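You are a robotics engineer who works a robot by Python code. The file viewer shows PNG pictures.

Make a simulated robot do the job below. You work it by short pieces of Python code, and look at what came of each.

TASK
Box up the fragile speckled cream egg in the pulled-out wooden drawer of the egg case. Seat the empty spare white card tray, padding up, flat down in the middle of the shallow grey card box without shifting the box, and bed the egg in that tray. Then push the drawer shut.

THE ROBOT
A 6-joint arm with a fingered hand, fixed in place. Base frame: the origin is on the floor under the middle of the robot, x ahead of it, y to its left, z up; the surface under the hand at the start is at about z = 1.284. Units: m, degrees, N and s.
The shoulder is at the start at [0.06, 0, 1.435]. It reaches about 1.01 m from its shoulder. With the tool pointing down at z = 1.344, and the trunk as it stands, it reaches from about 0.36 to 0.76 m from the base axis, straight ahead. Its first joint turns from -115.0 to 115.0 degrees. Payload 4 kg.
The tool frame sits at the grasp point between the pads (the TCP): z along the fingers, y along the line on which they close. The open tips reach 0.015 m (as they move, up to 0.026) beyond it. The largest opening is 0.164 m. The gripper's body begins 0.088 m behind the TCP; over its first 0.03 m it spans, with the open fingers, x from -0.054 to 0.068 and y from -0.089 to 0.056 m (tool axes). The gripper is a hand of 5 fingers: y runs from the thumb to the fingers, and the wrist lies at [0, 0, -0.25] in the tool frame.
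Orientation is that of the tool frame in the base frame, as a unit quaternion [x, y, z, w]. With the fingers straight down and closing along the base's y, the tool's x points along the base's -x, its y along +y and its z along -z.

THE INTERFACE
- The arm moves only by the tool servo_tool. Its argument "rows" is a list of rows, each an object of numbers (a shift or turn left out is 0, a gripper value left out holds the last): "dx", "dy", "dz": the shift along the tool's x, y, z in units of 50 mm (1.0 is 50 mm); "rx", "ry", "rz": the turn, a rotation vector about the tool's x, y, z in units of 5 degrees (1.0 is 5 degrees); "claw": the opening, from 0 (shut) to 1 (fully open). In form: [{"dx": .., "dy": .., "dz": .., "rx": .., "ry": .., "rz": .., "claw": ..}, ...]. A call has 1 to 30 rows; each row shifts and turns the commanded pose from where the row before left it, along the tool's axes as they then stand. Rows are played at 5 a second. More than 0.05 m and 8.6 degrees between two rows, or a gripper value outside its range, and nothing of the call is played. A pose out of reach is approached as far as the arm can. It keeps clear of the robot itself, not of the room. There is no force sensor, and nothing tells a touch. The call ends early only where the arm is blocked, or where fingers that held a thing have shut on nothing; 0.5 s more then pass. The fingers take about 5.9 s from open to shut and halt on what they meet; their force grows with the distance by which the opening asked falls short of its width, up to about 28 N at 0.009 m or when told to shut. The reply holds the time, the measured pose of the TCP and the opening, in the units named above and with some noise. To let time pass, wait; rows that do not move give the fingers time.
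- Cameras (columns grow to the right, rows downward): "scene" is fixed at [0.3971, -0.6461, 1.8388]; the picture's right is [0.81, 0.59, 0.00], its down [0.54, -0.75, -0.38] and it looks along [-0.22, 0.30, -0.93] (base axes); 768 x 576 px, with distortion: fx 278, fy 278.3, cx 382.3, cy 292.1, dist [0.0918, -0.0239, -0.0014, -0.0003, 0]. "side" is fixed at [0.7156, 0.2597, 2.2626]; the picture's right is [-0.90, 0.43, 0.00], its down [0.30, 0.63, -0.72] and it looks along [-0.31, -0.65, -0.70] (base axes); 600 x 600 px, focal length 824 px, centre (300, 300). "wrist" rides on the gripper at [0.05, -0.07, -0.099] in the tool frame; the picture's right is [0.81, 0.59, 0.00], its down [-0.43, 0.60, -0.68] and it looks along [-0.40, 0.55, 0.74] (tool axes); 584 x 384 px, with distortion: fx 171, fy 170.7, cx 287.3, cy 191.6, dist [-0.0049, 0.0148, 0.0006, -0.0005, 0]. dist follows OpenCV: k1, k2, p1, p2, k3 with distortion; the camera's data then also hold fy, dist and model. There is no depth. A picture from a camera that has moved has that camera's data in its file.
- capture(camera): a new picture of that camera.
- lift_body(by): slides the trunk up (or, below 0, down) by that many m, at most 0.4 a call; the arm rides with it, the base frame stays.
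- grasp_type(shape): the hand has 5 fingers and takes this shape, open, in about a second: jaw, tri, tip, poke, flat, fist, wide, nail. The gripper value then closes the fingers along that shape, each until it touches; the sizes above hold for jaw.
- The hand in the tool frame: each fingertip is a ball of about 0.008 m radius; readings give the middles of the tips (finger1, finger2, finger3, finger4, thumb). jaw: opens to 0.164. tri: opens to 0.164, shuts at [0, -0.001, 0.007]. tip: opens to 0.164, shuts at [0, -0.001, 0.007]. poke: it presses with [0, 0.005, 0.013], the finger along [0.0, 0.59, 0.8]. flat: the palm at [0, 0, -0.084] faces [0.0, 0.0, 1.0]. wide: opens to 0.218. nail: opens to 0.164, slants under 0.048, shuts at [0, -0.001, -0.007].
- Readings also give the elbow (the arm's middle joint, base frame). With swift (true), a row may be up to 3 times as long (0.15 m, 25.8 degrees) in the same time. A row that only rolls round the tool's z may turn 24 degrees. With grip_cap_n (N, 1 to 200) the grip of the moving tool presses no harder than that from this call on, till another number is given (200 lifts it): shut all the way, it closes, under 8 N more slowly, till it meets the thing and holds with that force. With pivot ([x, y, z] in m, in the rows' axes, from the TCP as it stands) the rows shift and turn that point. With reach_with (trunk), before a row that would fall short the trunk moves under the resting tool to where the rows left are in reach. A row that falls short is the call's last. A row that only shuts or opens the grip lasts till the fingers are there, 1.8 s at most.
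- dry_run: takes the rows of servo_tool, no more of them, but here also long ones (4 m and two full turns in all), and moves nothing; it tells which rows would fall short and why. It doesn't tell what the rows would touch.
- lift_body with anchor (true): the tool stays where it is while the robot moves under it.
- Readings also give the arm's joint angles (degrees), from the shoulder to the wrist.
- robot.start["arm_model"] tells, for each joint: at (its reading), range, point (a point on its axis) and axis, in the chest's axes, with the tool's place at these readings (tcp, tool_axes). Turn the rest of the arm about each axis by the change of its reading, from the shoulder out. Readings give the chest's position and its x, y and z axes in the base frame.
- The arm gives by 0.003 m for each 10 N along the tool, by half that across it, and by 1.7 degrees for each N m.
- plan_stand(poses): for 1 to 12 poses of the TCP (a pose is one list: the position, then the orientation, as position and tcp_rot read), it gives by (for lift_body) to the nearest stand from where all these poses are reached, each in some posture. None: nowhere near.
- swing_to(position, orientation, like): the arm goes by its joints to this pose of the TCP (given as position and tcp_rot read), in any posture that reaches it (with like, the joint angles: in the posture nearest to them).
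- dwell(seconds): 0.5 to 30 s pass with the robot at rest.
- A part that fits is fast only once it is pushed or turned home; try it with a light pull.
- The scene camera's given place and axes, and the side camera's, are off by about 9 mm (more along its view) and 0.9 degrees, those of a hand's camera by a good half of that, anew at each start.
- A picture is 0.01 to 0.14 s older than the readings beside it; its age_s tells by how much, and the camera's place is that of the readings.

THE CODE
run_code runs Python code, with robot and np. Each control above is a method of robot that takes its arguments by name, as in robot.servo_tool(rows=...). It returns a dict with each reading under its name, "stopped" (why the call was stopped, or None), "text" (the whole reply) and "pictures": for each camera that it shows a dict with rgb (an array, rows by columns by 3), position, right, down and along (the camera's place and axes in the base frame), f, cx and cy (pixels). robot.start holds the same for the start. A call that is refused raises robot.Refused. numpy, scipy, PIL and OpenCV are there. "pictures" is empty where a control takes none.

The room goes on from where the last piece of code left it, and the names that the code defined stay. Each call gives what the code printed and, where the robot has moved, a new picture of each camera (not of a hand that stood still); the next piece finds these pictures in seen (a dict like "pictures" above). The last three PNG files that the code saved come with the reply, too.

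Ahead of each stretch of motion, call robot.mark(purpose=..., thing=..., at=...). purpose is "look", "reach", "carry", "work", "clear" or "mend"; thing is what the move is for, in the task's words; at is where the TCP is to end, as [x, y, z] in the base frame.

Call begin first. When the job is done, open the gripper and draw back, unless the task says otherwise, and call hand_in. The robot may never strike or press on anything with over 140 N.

Request:
begin()

```text
The code runs in /workdir/runs/start0.
time: 0.0
position: [0.3436, -0.3895, 1.5012]
tcp_rot: [0.001, 1.0, 0.0, 0.001]
opening: 0.1639
shape: jaw
fingertips: [[0.085, -0.0282, 0.0068], [0.0531, 0.0726, 0.0078], [-0.0527, 0.0721, 0.0075], [-0.0852, -0.0275, 0.007], [0.0, -0.0896, 0.0079]]
joint angles: [53.9, 6.0, 0.0, 93.8, 0.0, 80.2, -143.9]
elbow: [0.1068, -0.0616, 1.7813]
trunk travel left (down, up): [-0.963, 0.027]
chest position: [0.0015, -0.001, 1.4348]
chest axes: [[1.0, 0.0002, -0.0005], [-0.0002, 1.0, 0.0003], [0.0005, -0.0003, 1.0]]
at 0 s; pictures: scene, wrist, side
```

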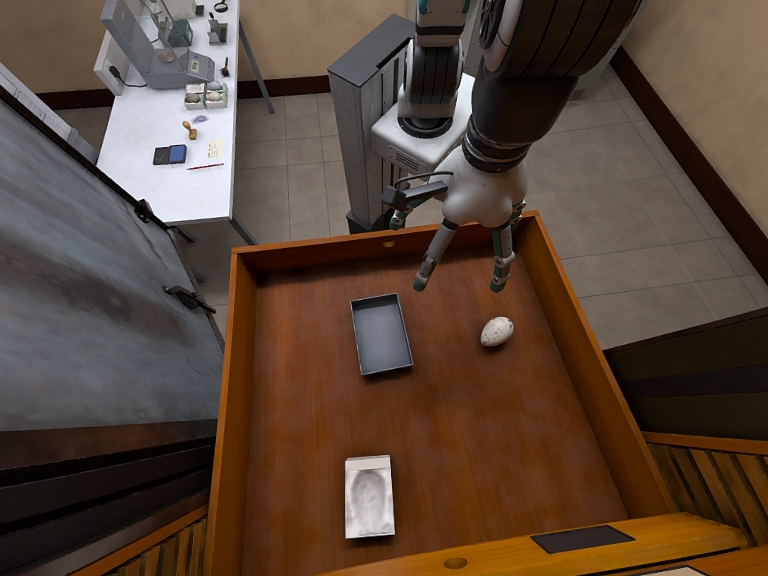

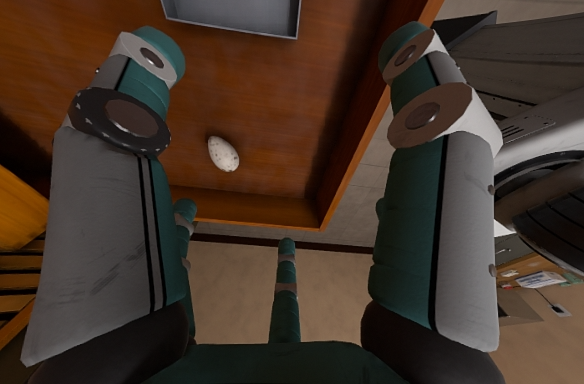

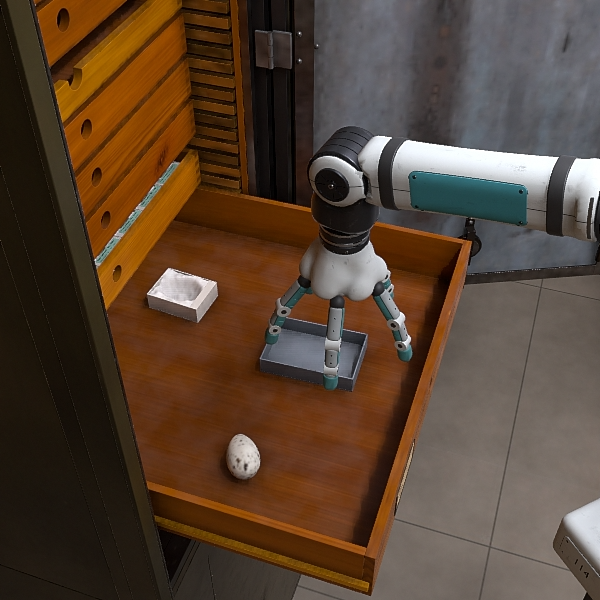

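```python
import cv2, json
from PIL import Image
S=robot.start
print({k:v for k,v in S.items() if k not in('pictures',)})
for c,p in S['pictures'].items():
    print(c,{k:v for k,v in p.items() if k!='rgb'})
def crop(p,x0,y0,x1,y1,s,name,grid=True,step=10,gamma=1.0):
    rgb=p['rgb'] if isinstance(p,dict) else p
    im=np.array(rgb)[y0:y1,x0:x1].astype(np.float32)
    if gamma!=1.0: im=255*(im/255)**gamma
    im=cv2.resize(im,None,fx=s,fy=s,interpolation=cv2.INTER_CUBIC).clip(0,255).astype(np.uint8).copy()
    if grid:
        for x in range((x0+step-1)//step*step,x1,step):
            X=int((x-x0+.5)*s); cv2.line(im,(X,0),(X,8),(0,255,0),1); cv2.putText(im,str(x),(X-12,20),0,.35,(0,255,0),1)
        for y in range((y0+step-1)//step*step,y1,step):
            Y=int((y-y0+.5)*s); cv2.line(im,(0,Y),(8,Y),(0,255,0),1); cv2.putText(im,str(y),(10,Y+4),0,.35,(0,255,0),1)
    Image.fromarray(im).save(name)
P=S['pictures']
crop(P['scene'],320,430,430,560,8,'a.png')
crop(P['side'],130,250,240,340,9,'b.png')
crop(P['scene'],200,180,768,576,2,'c.png',step=50)
```

```text
{'stopped': None, 'text': 'time: 0.0\nposition: [0.3436, -0.3895, 1.5012]\ntcp_rot: [0.001, 1.0, 0.0, 0.001]\nopening: 0.1639\nshape: jaw\nfingertips: [[0.085, -0.0282, 0.0068], [0.0531, 0.0726, 0.0078], [-0.0527, 0.0721, 0.0075], [-0.0852, -0.0275, 0.007], [0.0, -0.0896, 0.0079]]\njoint angles: [53.9, 6.0, 0.0, 93.8, 0.0, 80.2, -143.9]\nelbow: [0.1068, -0.0616, 1.7813]\ntrunk travel left (down, up): [-0.963, 0.027]\nchest position: [0.0015, -0.001, 1.4348]\nchest axes: [[1.0, 0.0002, -0.0005], [-0.0002, 1.0, 0.0003], [0.0005, -0.0003, 1.0]]', 'time': 0.0, 'position': [0.3436, -0.3895, 1.5012], 'tcp_rot': [0.001, 1.0, 0.0, 0.001], 'opening': 0.1639, 'shape': 'jaw', 'fingertips': [[0.085, -0.0282, 0.0068], [0.0531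, 0.0726, 0.0078], [-0.0527, 0.0721, 0.0075], [-0.0852, -0.0275, 0.007], [0.0, -0.0896, 0.0079]], 'joint angles': [53.9, 6.0, 0.0, 93.8, 0.0, 80.2, -143.9], 'elbow': [0.1068, -0.0616, 1.7813], 'trunk travel left (down, up)': [-0.963, 0.027], 'chest position': [0.0015, -0.001, 1.4348], 'chest axes': [[1.0, 0.0002, -0.0005], [-0.0002, 1.0, 0.0003], [0.0005, -0.0003, 1.0]], 'arm_model': {'at': [53.95, 6.03, 0.0, 93.76, -0.02, 80.2, -143.95], 'range': [[-112.0, 112.0], [-18.0, 155.0], [0.0, 0.0], [2.0, 147.0], [-164.0, 164.0], [-81.0, 81.0], [-172.0, 172.0]], 'point': [[0.0594, 0.0005, -0.0996], [0.0593, 0.0005, 0.0004], [0.0658, -0.0085, 0.1056], [0.1038, -0.0607, 0.3471], [0.1827, -0.1691, 0.3636], [0.3421, -0.3881, 0.317], [0.3421, -0.3882, 0.247]], 'axis': [[0.0005, -0.0003, -1.0], [0.8085, 0.5885, 0.0002], [0.0, 0.0, 0.0], [0.8085, 0.5885, 0.0002], [0.58, -0.7967, -0.1696], [0.8084, 0.5886, -0.0002], [0.0002, -0.0007, -1.0]], 'slides': [False, False, False, False, False, False, False], 'tcp': [0.3422, -0.3883, 0.067], 'tool_axes': [[-1.0, -0.0001, -0.0002], [-0.0001, 1.0, -0.0007], [0.0002, -0.0007, -1.0]]}}
scene {'position': array([ 0.3971, -0.6461,  1.8388]), 'right': array([0.8088, 0.588 , 0.    ]), 'down': array([ 0.5449, -0.7494, -0.3761]), 'along': array([-0.2212,  0.3042, -0.9266]), 'f': 278.0, 'cx': 382.3, 'cy': 292.1, 'fy': 278.3, 'dist': array([ 0.0918, -0.0239, -0.0014, -0.0003,  0.    ]), 'model': 'radial', 'age_s': 0.098}
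wrist {'position': array([ 0.2929, -0.4591,  1.6016]), 'right': array([-0.8092,  0.5876,  0.0019]), 'down': array([0.4336, 0.5948, 0.6769]), 'along': array([ 0.3965,  0.5486, -0.7361]), 'f': 171.0, 'cx': 287.3, 'cy': 191.6, 'fy': 170.7, 'dist': array([-0.0049,  0.0148,  0.0006, -0.0005,  0.    ]), 'model': 'radial', 'age_s': 0.11}
side {'position': array([0.7156, 0.2597, 2.2626]), 'right': array([-0.9037,  0.4283,  0.    ]), 'down': array([ 0.2985,  0.6298, -0.7172]), 'along': array([-0.3071, -0.6481, -0.6969]), 'f': 824.2, 'cx': 300.0, 'cy': 300.0, 'age_s': 0.112}
at 0 s; pictures: a.png, b.png, c.png
```

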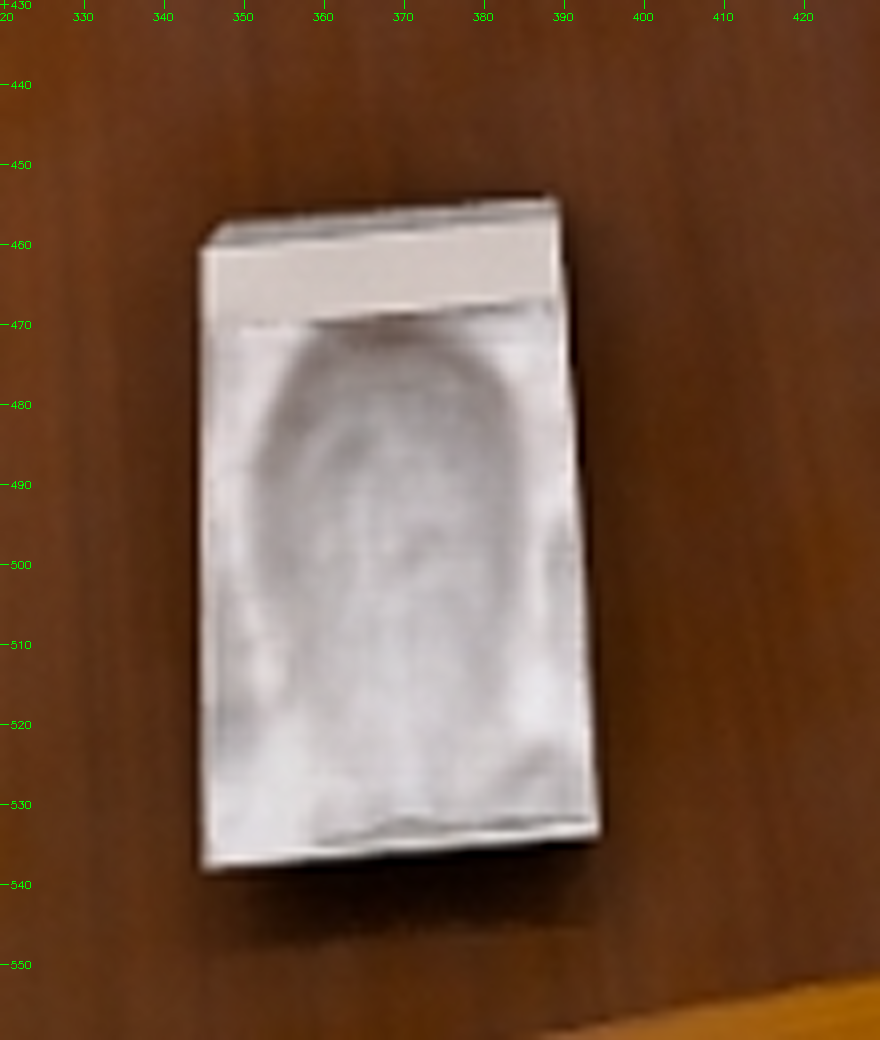

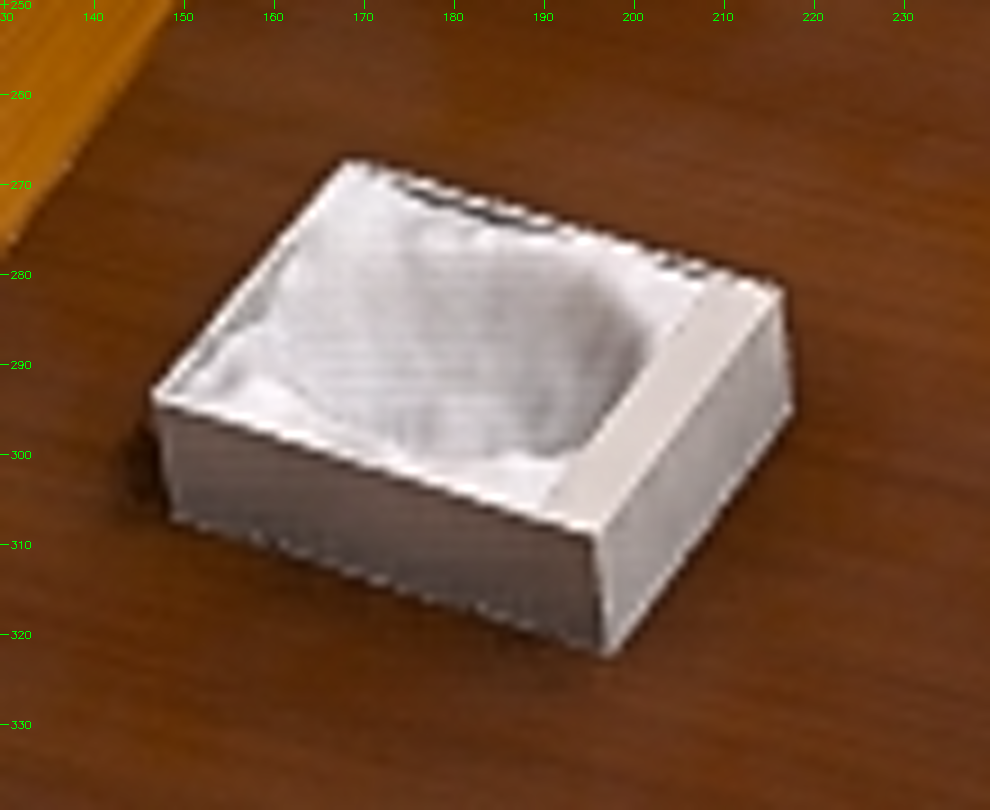

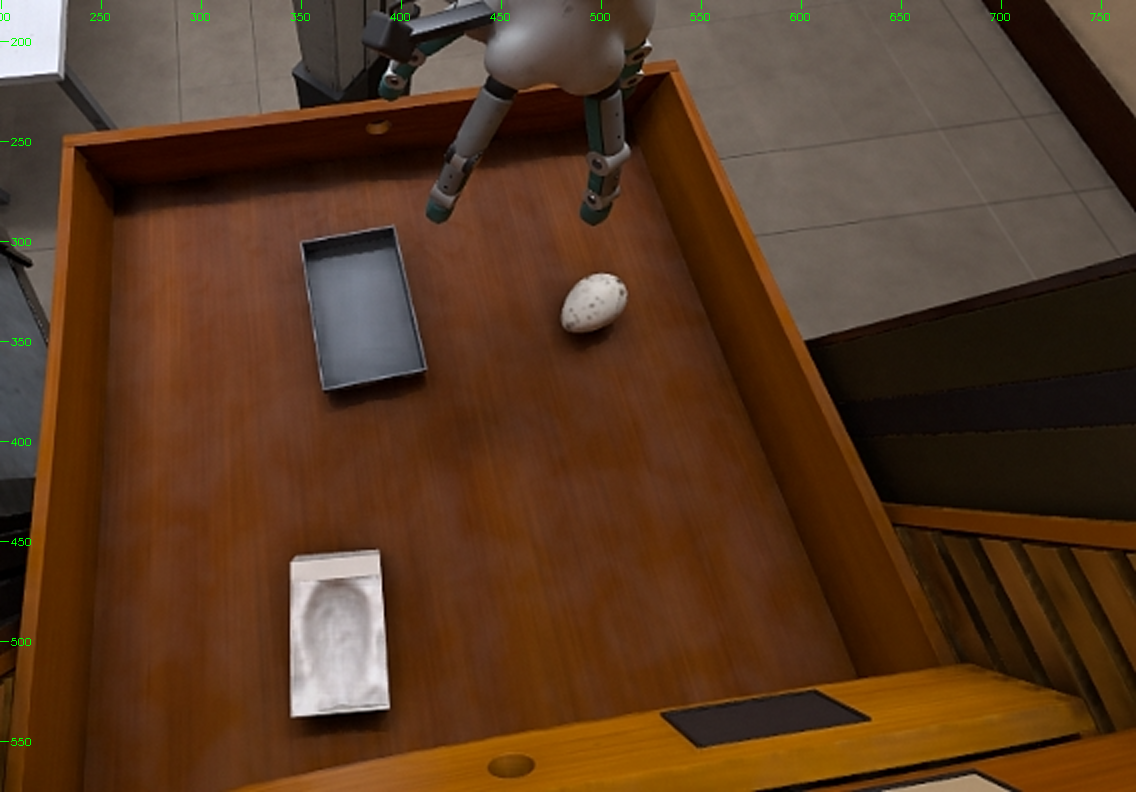

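```python
def avgcap(cam,n=6):
    ps=[robot.capture(camera=cam)['pictures'][cam] for _ in range(n)]
    p=dict(ps[-1]); p['rgb']=np.mean([q['rgb'].astype(float) for q in ps],0)
    for k in('position','right','down','along'): p[k]=np.mean([q[k] for q in ps],0)
    return p
P0={c:avgcap(c) for c in('scene','side','wrist')}
crop(P0['scene'],335,280,430,390,9,'a.png')
crop(P0['side'],250,305,380,400,8,'b.png')
crop(P0['wrist'],145,0,320,60,7,'c.png')
print({k:v for k,v in P0['wrist'].items() if k!='rgb'})
```

```text
{'position': array([ 0.2929, -0.4591,  1.6016]), 'right': array([-0.8092,  0.5876,  0.0019]), 'down': array([0.4336, 0.5948, 0.6769]), 'along': array([ 0.3965,  0.5486, -0.7361]), 'f': 171.0, 'cx': 287.3, 'cy': 191.6, 'fy': 170.7, 'dist': array([-0.0049,  0.0148,  0.0006, -0.0005,  0.    ]), 'model': 'radial', 'age_s': 0.11}
at 0 s; pictures: a.png, b.png, c.png
```

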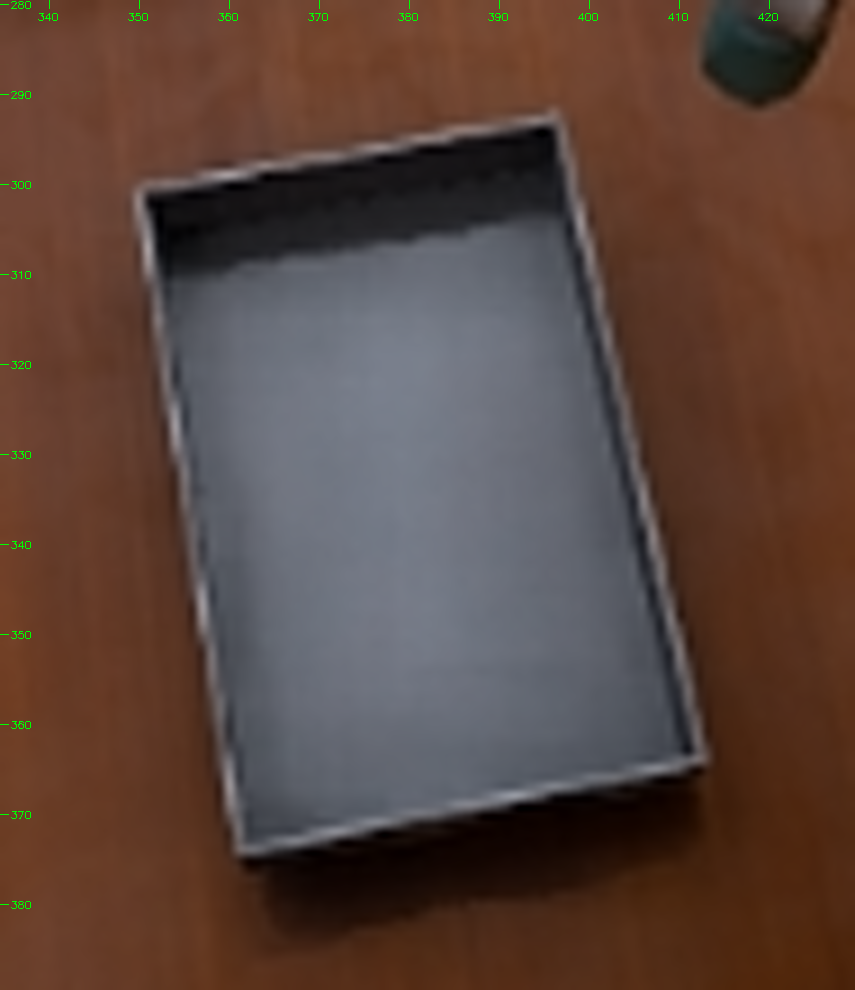

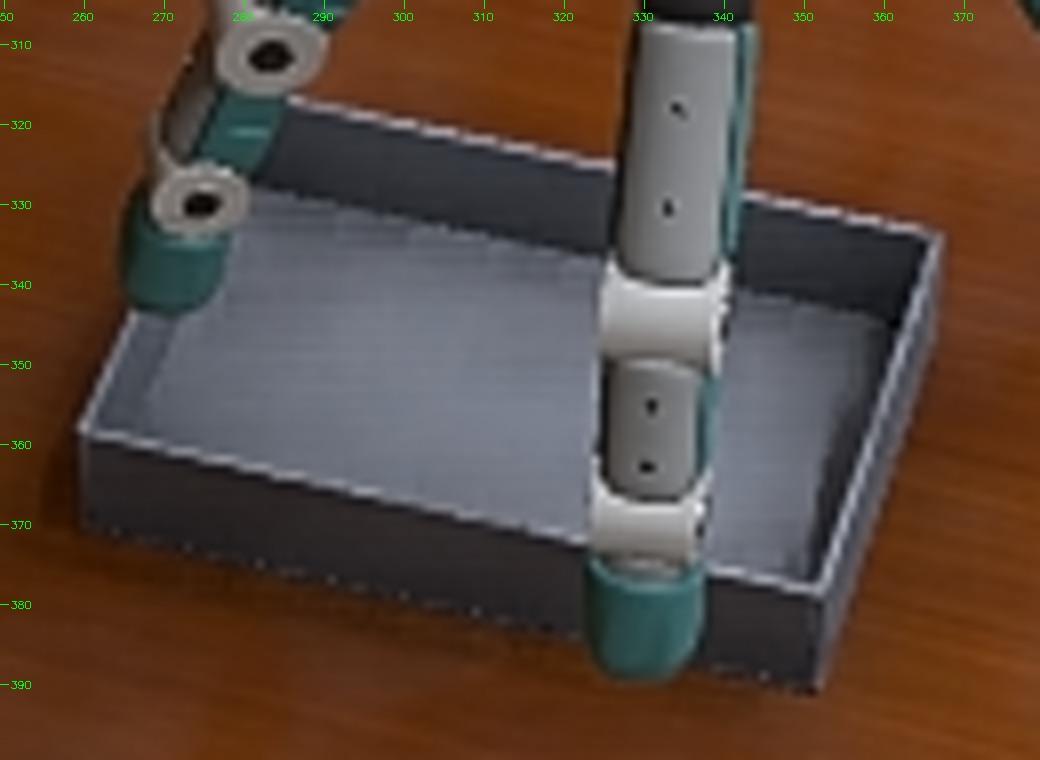

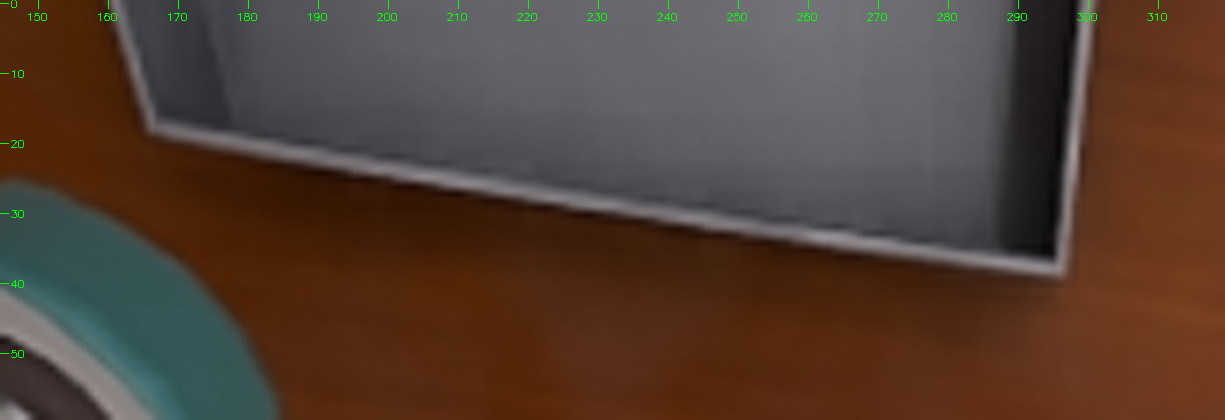

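```python
crop(P0['scene'],465,300,530,365,13,'a.png')
crop(P0['side'],210,420,280,495,12,'b.png')
crop(P0['wrist'],190,120,255,185,13,'c.png')
```

```text
at 0 s; pictures: a.png, b.png, c.png
```

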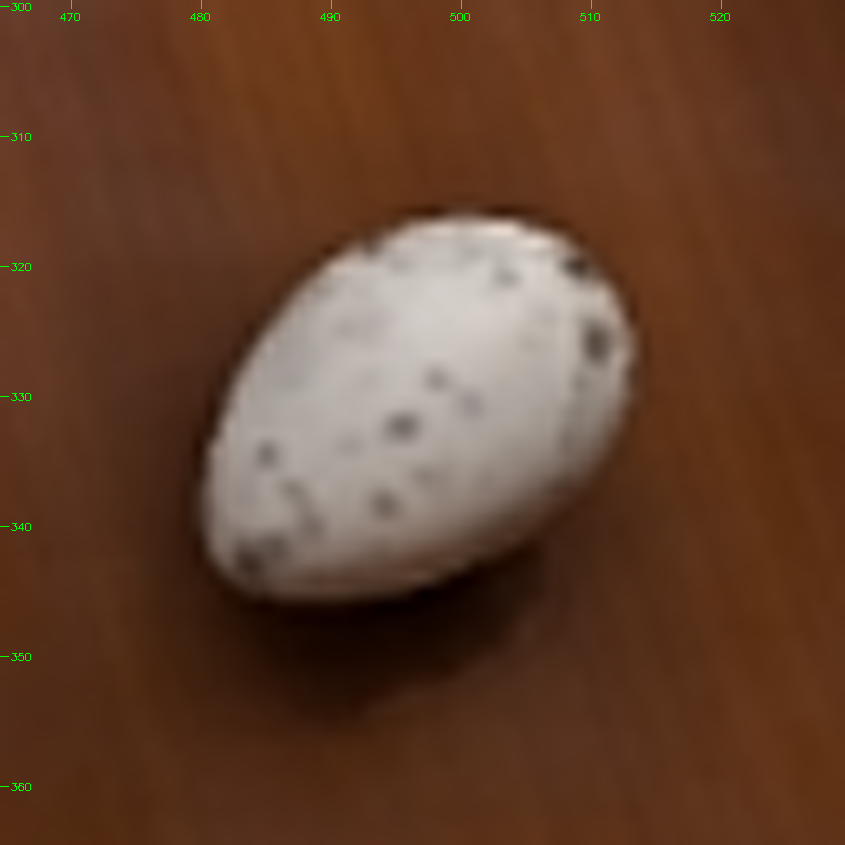

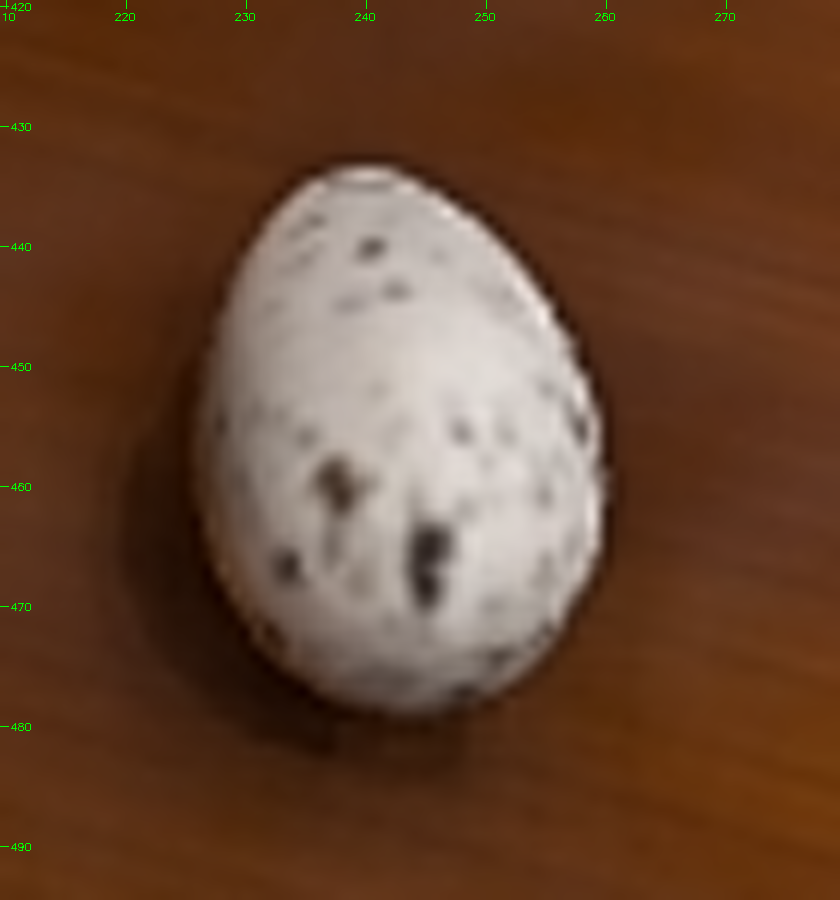

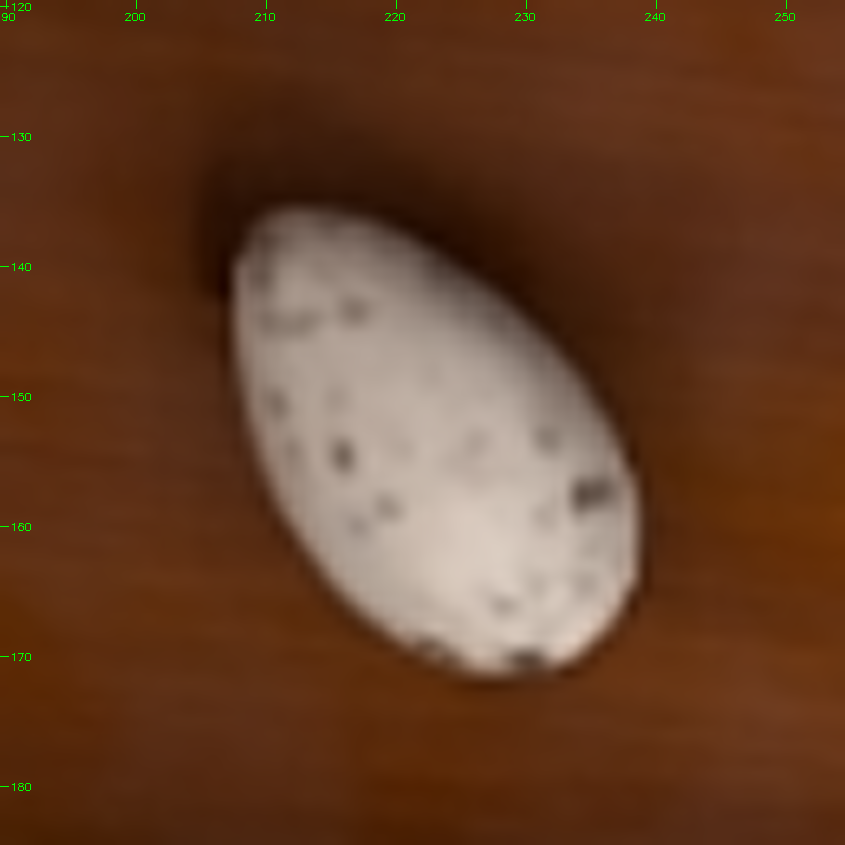

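```python
crop(P0['scene'],370,160,560,310,6,'a.png',gamma=.7)
crop(P0['side'],250,220,490,410,5,'b.png',gamma=.7)
crop(P0['side'],0,0,600,600,2,'c.png',gamma=.6,step=50)
```

```text
at 0 s; pictures: a.png, b.png, c.png
```

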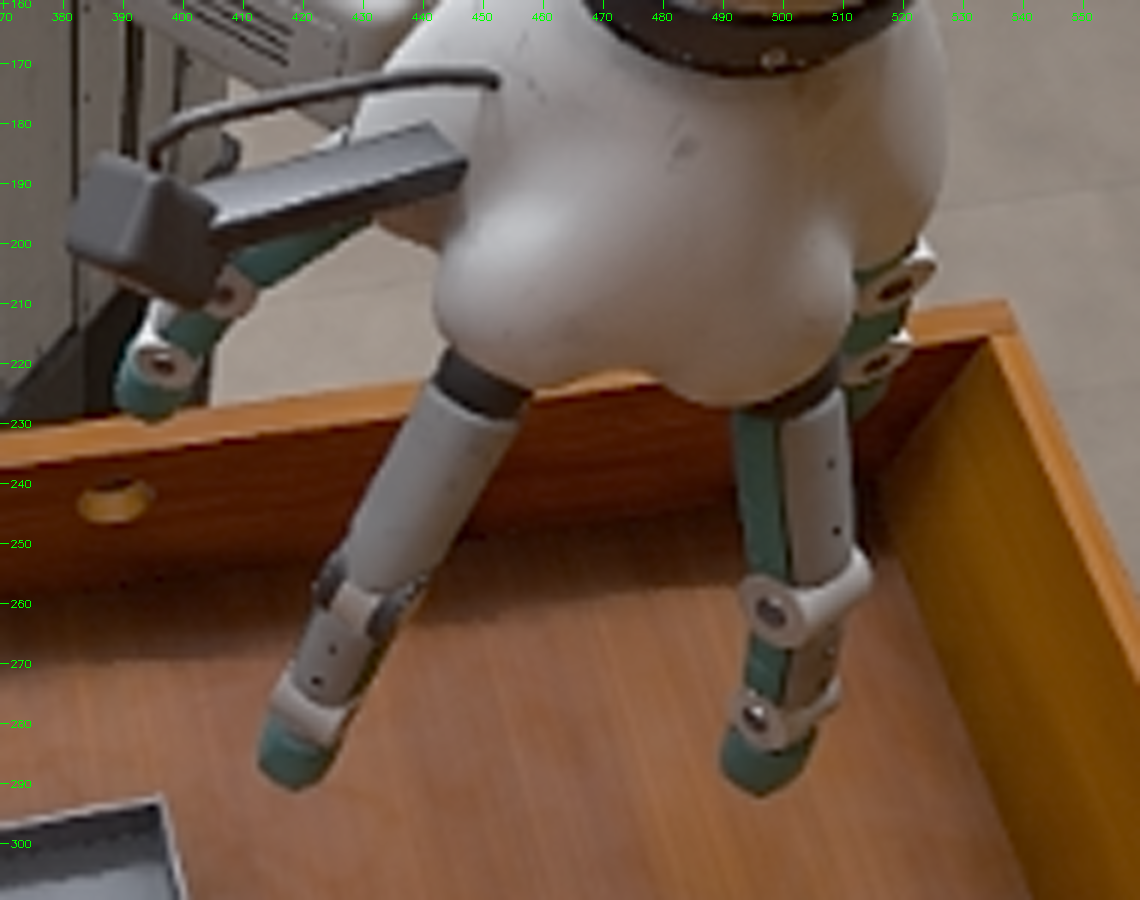

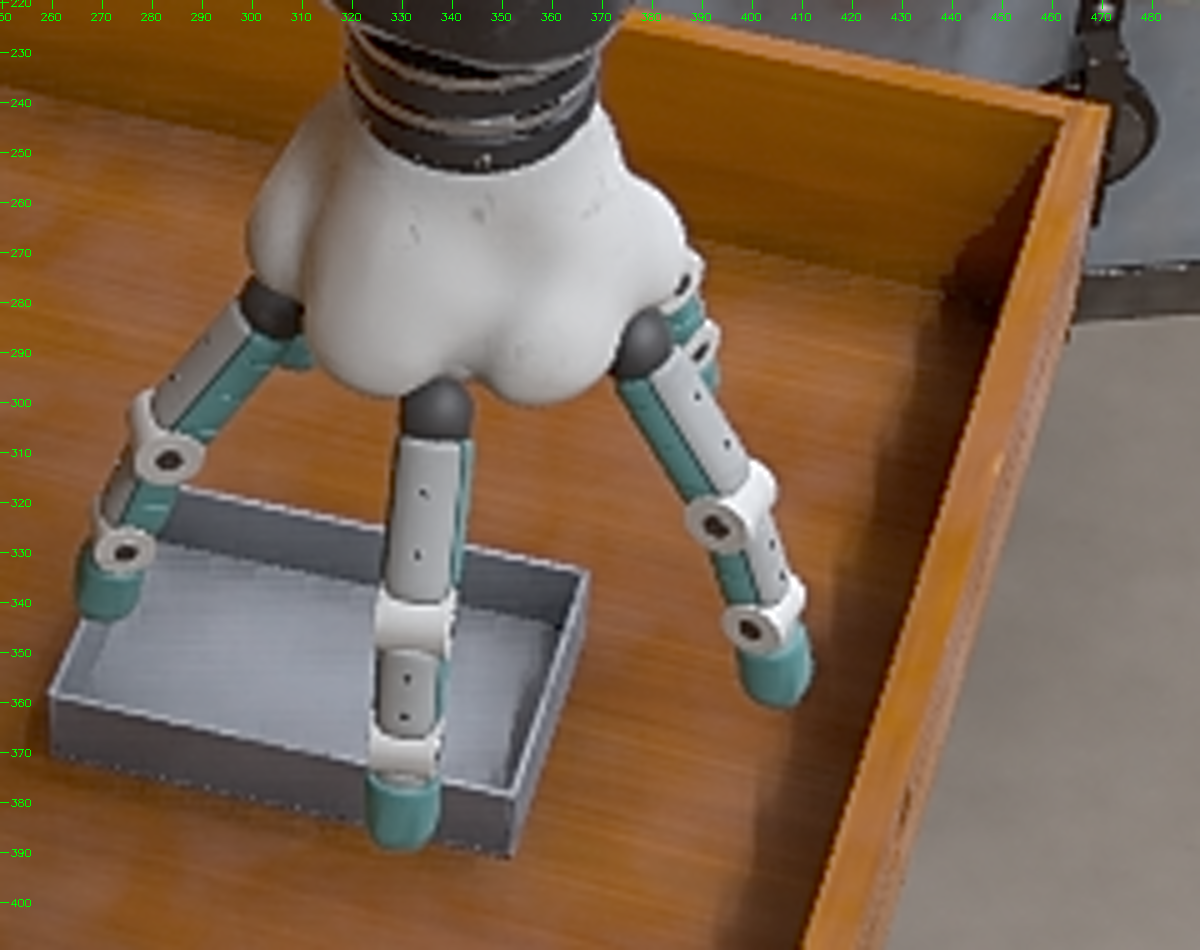

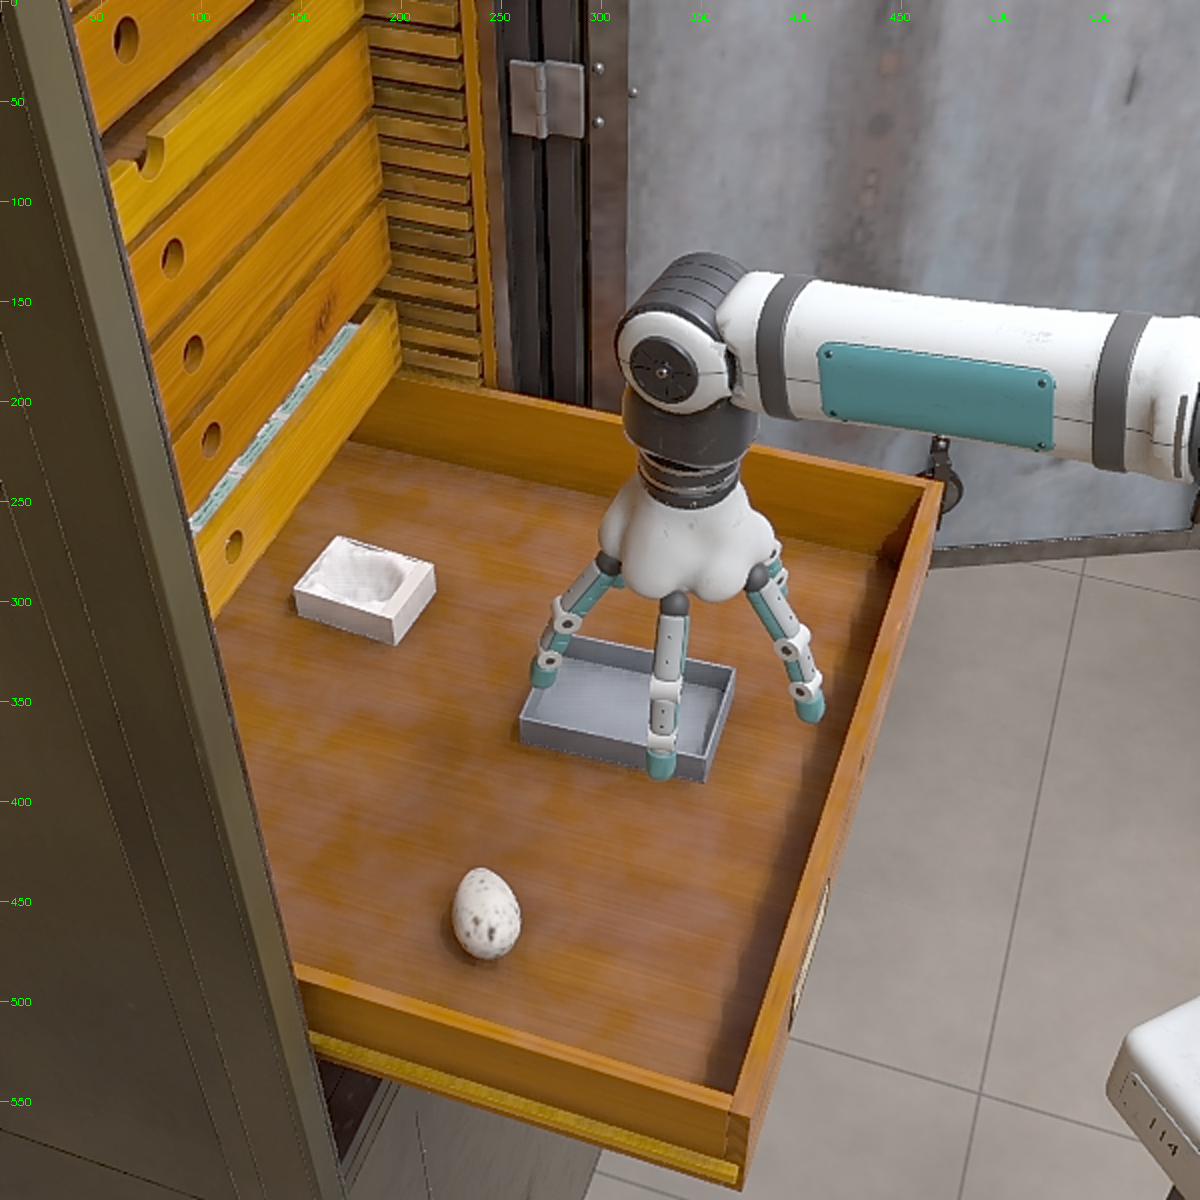

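```python
def tile(items,name,s=10,h=20,gamma=.7,cols=3):
    ims=[]
    for p,(x,y) in items:
        H,W=p['rgb'].shape[:2]
        x0=int(np.clip(x-h,0,W-2*h)); y0=int(np.clip(y-h,0,H-2*h))
        crop(p,x0,y0,x0+2*h,y0+2*h,s,'/tmp/t.png',gamma=gamma,step=5)
        ims.append(np.pad(np.array(Image.open('/tmp/t.png')),((0,0),(0,0),(0,0))))
    while len(ims)%cols: ims.append(ims[0]*0)
    Image.fromarray(np.vstack([np.hstack(ims[i:i+cols]) for i in range(0,len(ims),cols)])).save(name)
tile([(P0['scene'],(530,220)),(P0['side'],(370,560)),(P0['wrist'],(320,220)),(P0['scene'],(240,260)),(P0['side'],(460,250)),(P0['side'],(370,580))],'a.png')
crop(P0['wrist'],0,0,584,384,2,'b.png',gamma=.6,step=50)
crop(P0['scene'],0,0,768,576,2,'c.png',gamma=.6,step=50)
```

```text
at 0 s; pictures: a.png, b.png, c.png
```

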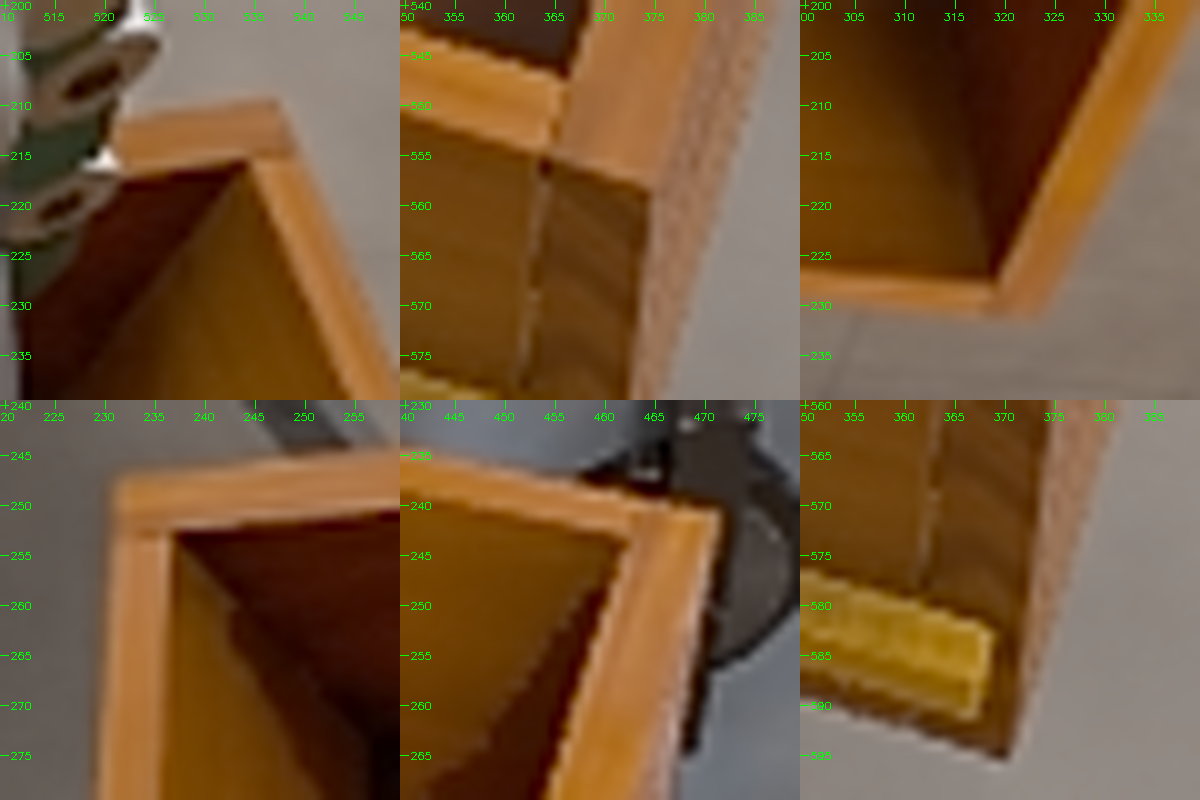

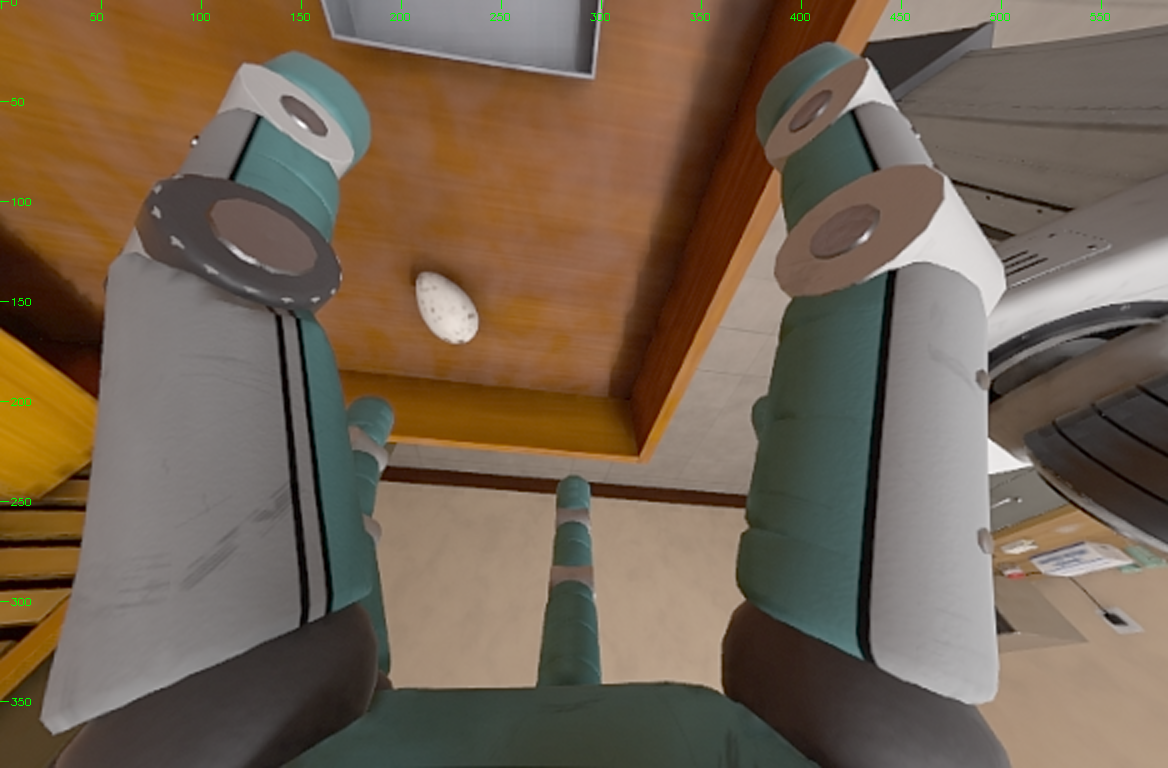

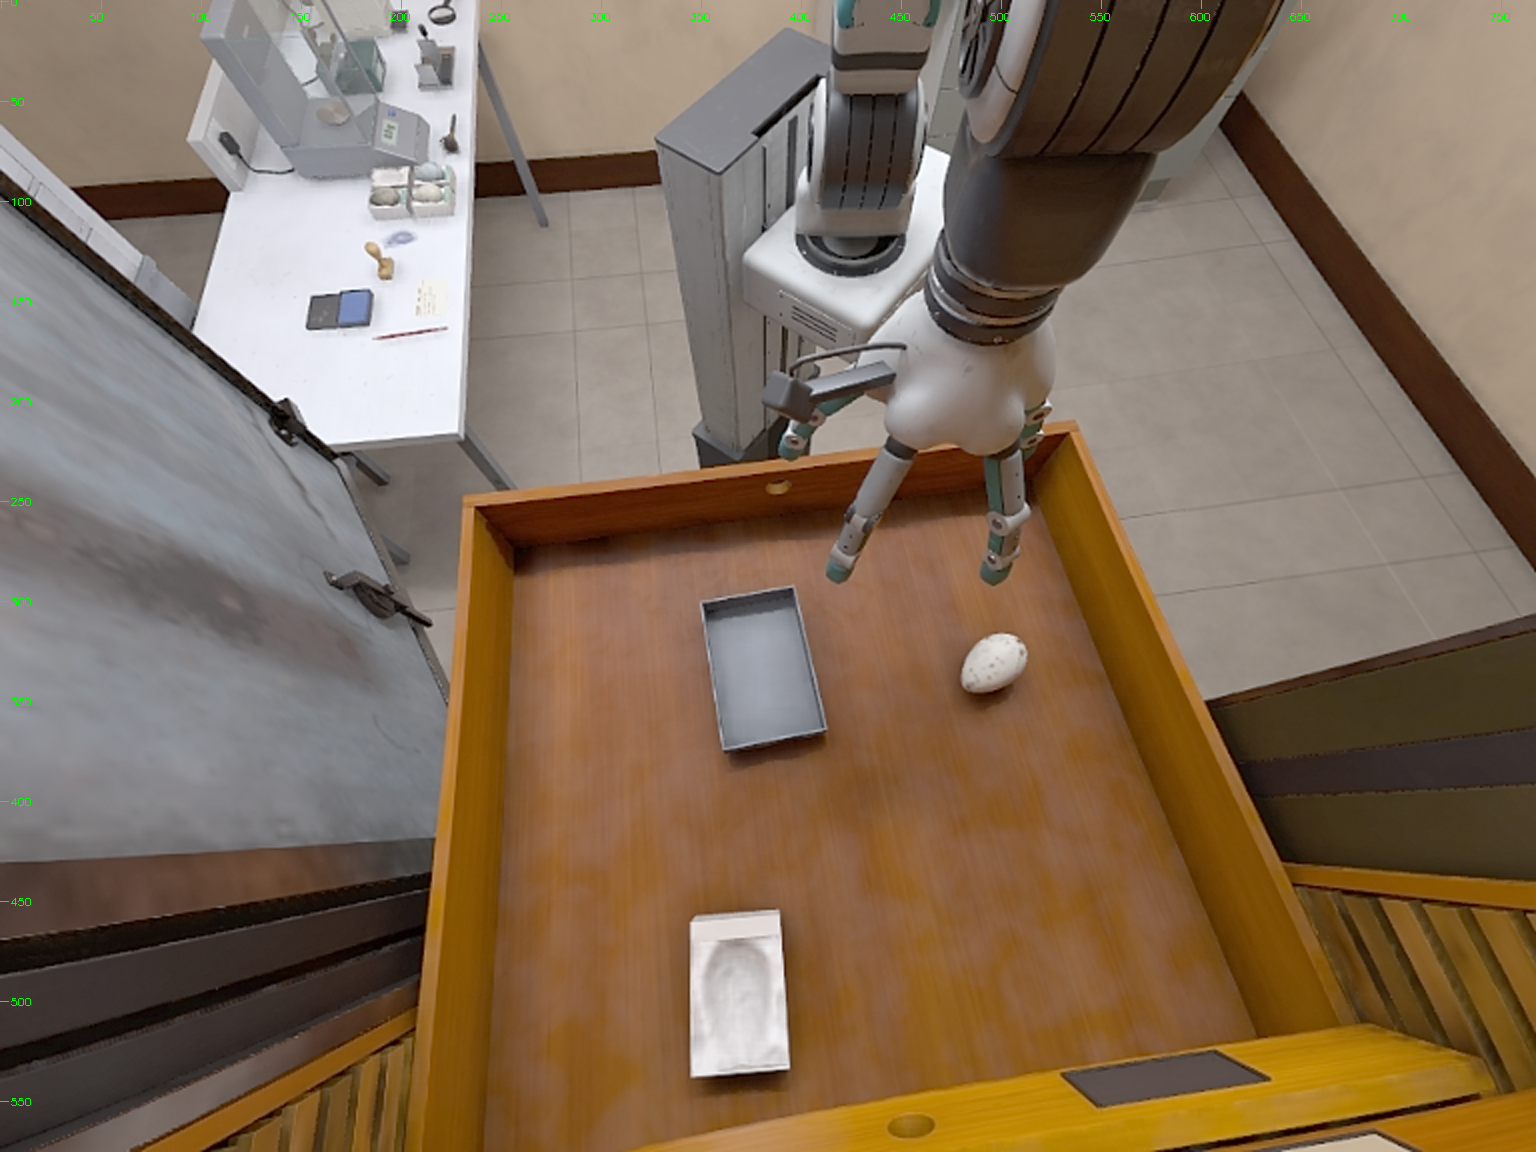

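```python
from scipy.spatial.transform import Rotation as Ro
from scipy.optimize import least_squares
np.set_printoptions(precision=4,suppress=True,linewidth=160)
def camRT(p,c=None):
    R=np.array([p['right'],p['down'],p['along']]).T
    u,_,vt=np.linalg.svd(R);R=u@vt
    t=np.array(p['position'],float)
    if c is not None:
        t=t+R@c[:3]; R=R@Ro.from_rotvec(c[3:6]).as_matrix()
    return R,t
def proj(p,X,c=None):
    R,t=camRT(p,c); X=np.asarray(X,float); q=(X-t)@R
    x=q[...,0]/q[...,2];y=q[...,1]/q[...,2]
    if 'dist' in p:
        k1,k2,p1,p2,k3=p['dist'];r=x*x+y*y;d=1+k1*r+k2*r*r+k3*r**3
        x,y=x*d+2*p1*x*y+p2*(r+2*x*x),y*d+p1*(r+2*y*y)+2*p2*x*y
    return np.stack([p['f']*x+p['cx'],p.get('fy',p['f'])*y+p['cy']],-1)
def ray(p,uv,c=None):
    R,t=camRT(p,c)
    K=np.array([[p['f'],0,p['cx']],[0,p.get('fy',p['f']),p['cy']],[0,0,1]])
    n=cv2.undistortPointsIter(np.array(uv,float).reshape(-1,1,2),K,np.array(p.get('dist',np.zeros(5)),float),None,None,(3,100,1e-9)).reshape(2) if hasattr(cv2,'undistortPointsIter') else cv2.undistortPoints(np.array(uv,float).reshape(-1,1,2),K,np.array(p.get('dist',np.zeros(5)),float)).reshape(2)
    d=R@np.r_[n,1];return t,d/np.linalg.norm(d)
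def onz(p,uv,z,c=None):
    t,d=ray(p,uv,c);return t+d*(z-t[2])/d[2]
def tri(rs):
    A=sum(np.eye(3)-np.outer(d,d) for t,d in rs);b=sum((np.eye(3)-np.outer(d,d))@t for t,d in rs)
    X=np.linalg.solve(A,b);return X,[np.linalg.norm(np.cross(X-t,d)) for t,d in rs]
def tips(r): return np.array(r['position'])+Ro.from_quat(r['tcp_rot']).apply(np.array(r['fingertips']))
for c in P0: print(c,proj(P0[c],tips(S)).round(1).tolist())
pairs={'tFL':((344.6,460.5),(216.5,281.5)),'tFR':((389.3,456.7),(195.7,308.5)),'tBR':((394.4,534),(146.3,293.7)),'tBL':((344.9,538),(168,267.2)),
'bFL':((350,300.7),(367,334)),'bFR':((396.3,292.5),(352,378.2)),'bBR':((412.8,364.2),(259.8,358.2)),
'dRi':((534.4,215.5),(366,547.3)),'dRo':((537.3,209.3),(374.5,558.5)),'dLi':((236.7,252.7),(462.3,243.5)),'dLo':((231,247.6),(471.6,240.6))}
for k,(a,b) in pairs.items(): print(k,tri([ray(P0['scene'],a),ray(P0['side'],b)]))
```

```text
scene [[397.2, 213.7], [451.0, 180.3], [513.1, 212.6], [500.8, 273.7], [422.2, 274.3]]
side [[390.9, 291.2], [408.6, 349.0], [333.7, 375.7], [276.2, 330.3], [314.5, 282.0]]
wrist [[388.5, 69.5], [380.1, 202.9], [286.6, 240.0], [193.4, 204.0], [184.8, 69.2]]
tFL (array([ 0.3956, -0.7497,  1.2879]), [np.float64(0.001944191548093875), np.float64(0.0019441915480937367)])
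tFR (array([ 0.4525, -0.7011,  1.2894]), [np.float64(0.0011653657372623788), np.float64(0.0011653657372623968)])
tBR (array([ 0.5159, -0.7774,  1.2837]), [np.float64(0.000346646893827292), np.float64(0.0003466468938274121)])
tBL (array([ 0.4586, -0.8265,  1.2827]), [np.float64(0.0018100436421913128), np.float64(0.0018100436421912766)])
bFL (array([ 0.2246, -0.5228,  1.2947]), [np.float64(0.0003769241260789197), np.float64(0.0003769241260788914)])
bFR (array([ 0.2911, -0.4506,  1.2946]), [np.float64(0.0004870227551349851), np.float64(0.00048702275513503603)])
bBR (array([ 0.401 , -0.5522,  1.2907]), [np.float64(1.7285658373226726e-05), np.float64(1.7285658373381706e-05)])
dRi (array([ 0.4305, -0.1645,  1.3533]), [np.float64(0.003963258889360756), np.float64(0.003963258889360674)])
dRo (array([ 0.4285, -0.1472,  1.3533]), [np.float64(0.004005193680534274), np.float64(0.004005193680534253)])
dLi (array([ 0.0092, -0.5875,  1.359 ]), [np.float64(0.0009963114694466224), np.float64(0.0009963114694465818)])
dLo (array([-0.0078, -0.586 ,  1.3598]), [np.float64(0.0002811647638376689), np.float64(0.0002811647638374077)])
at 0 s; pictures: none, as the robot has not moved
```

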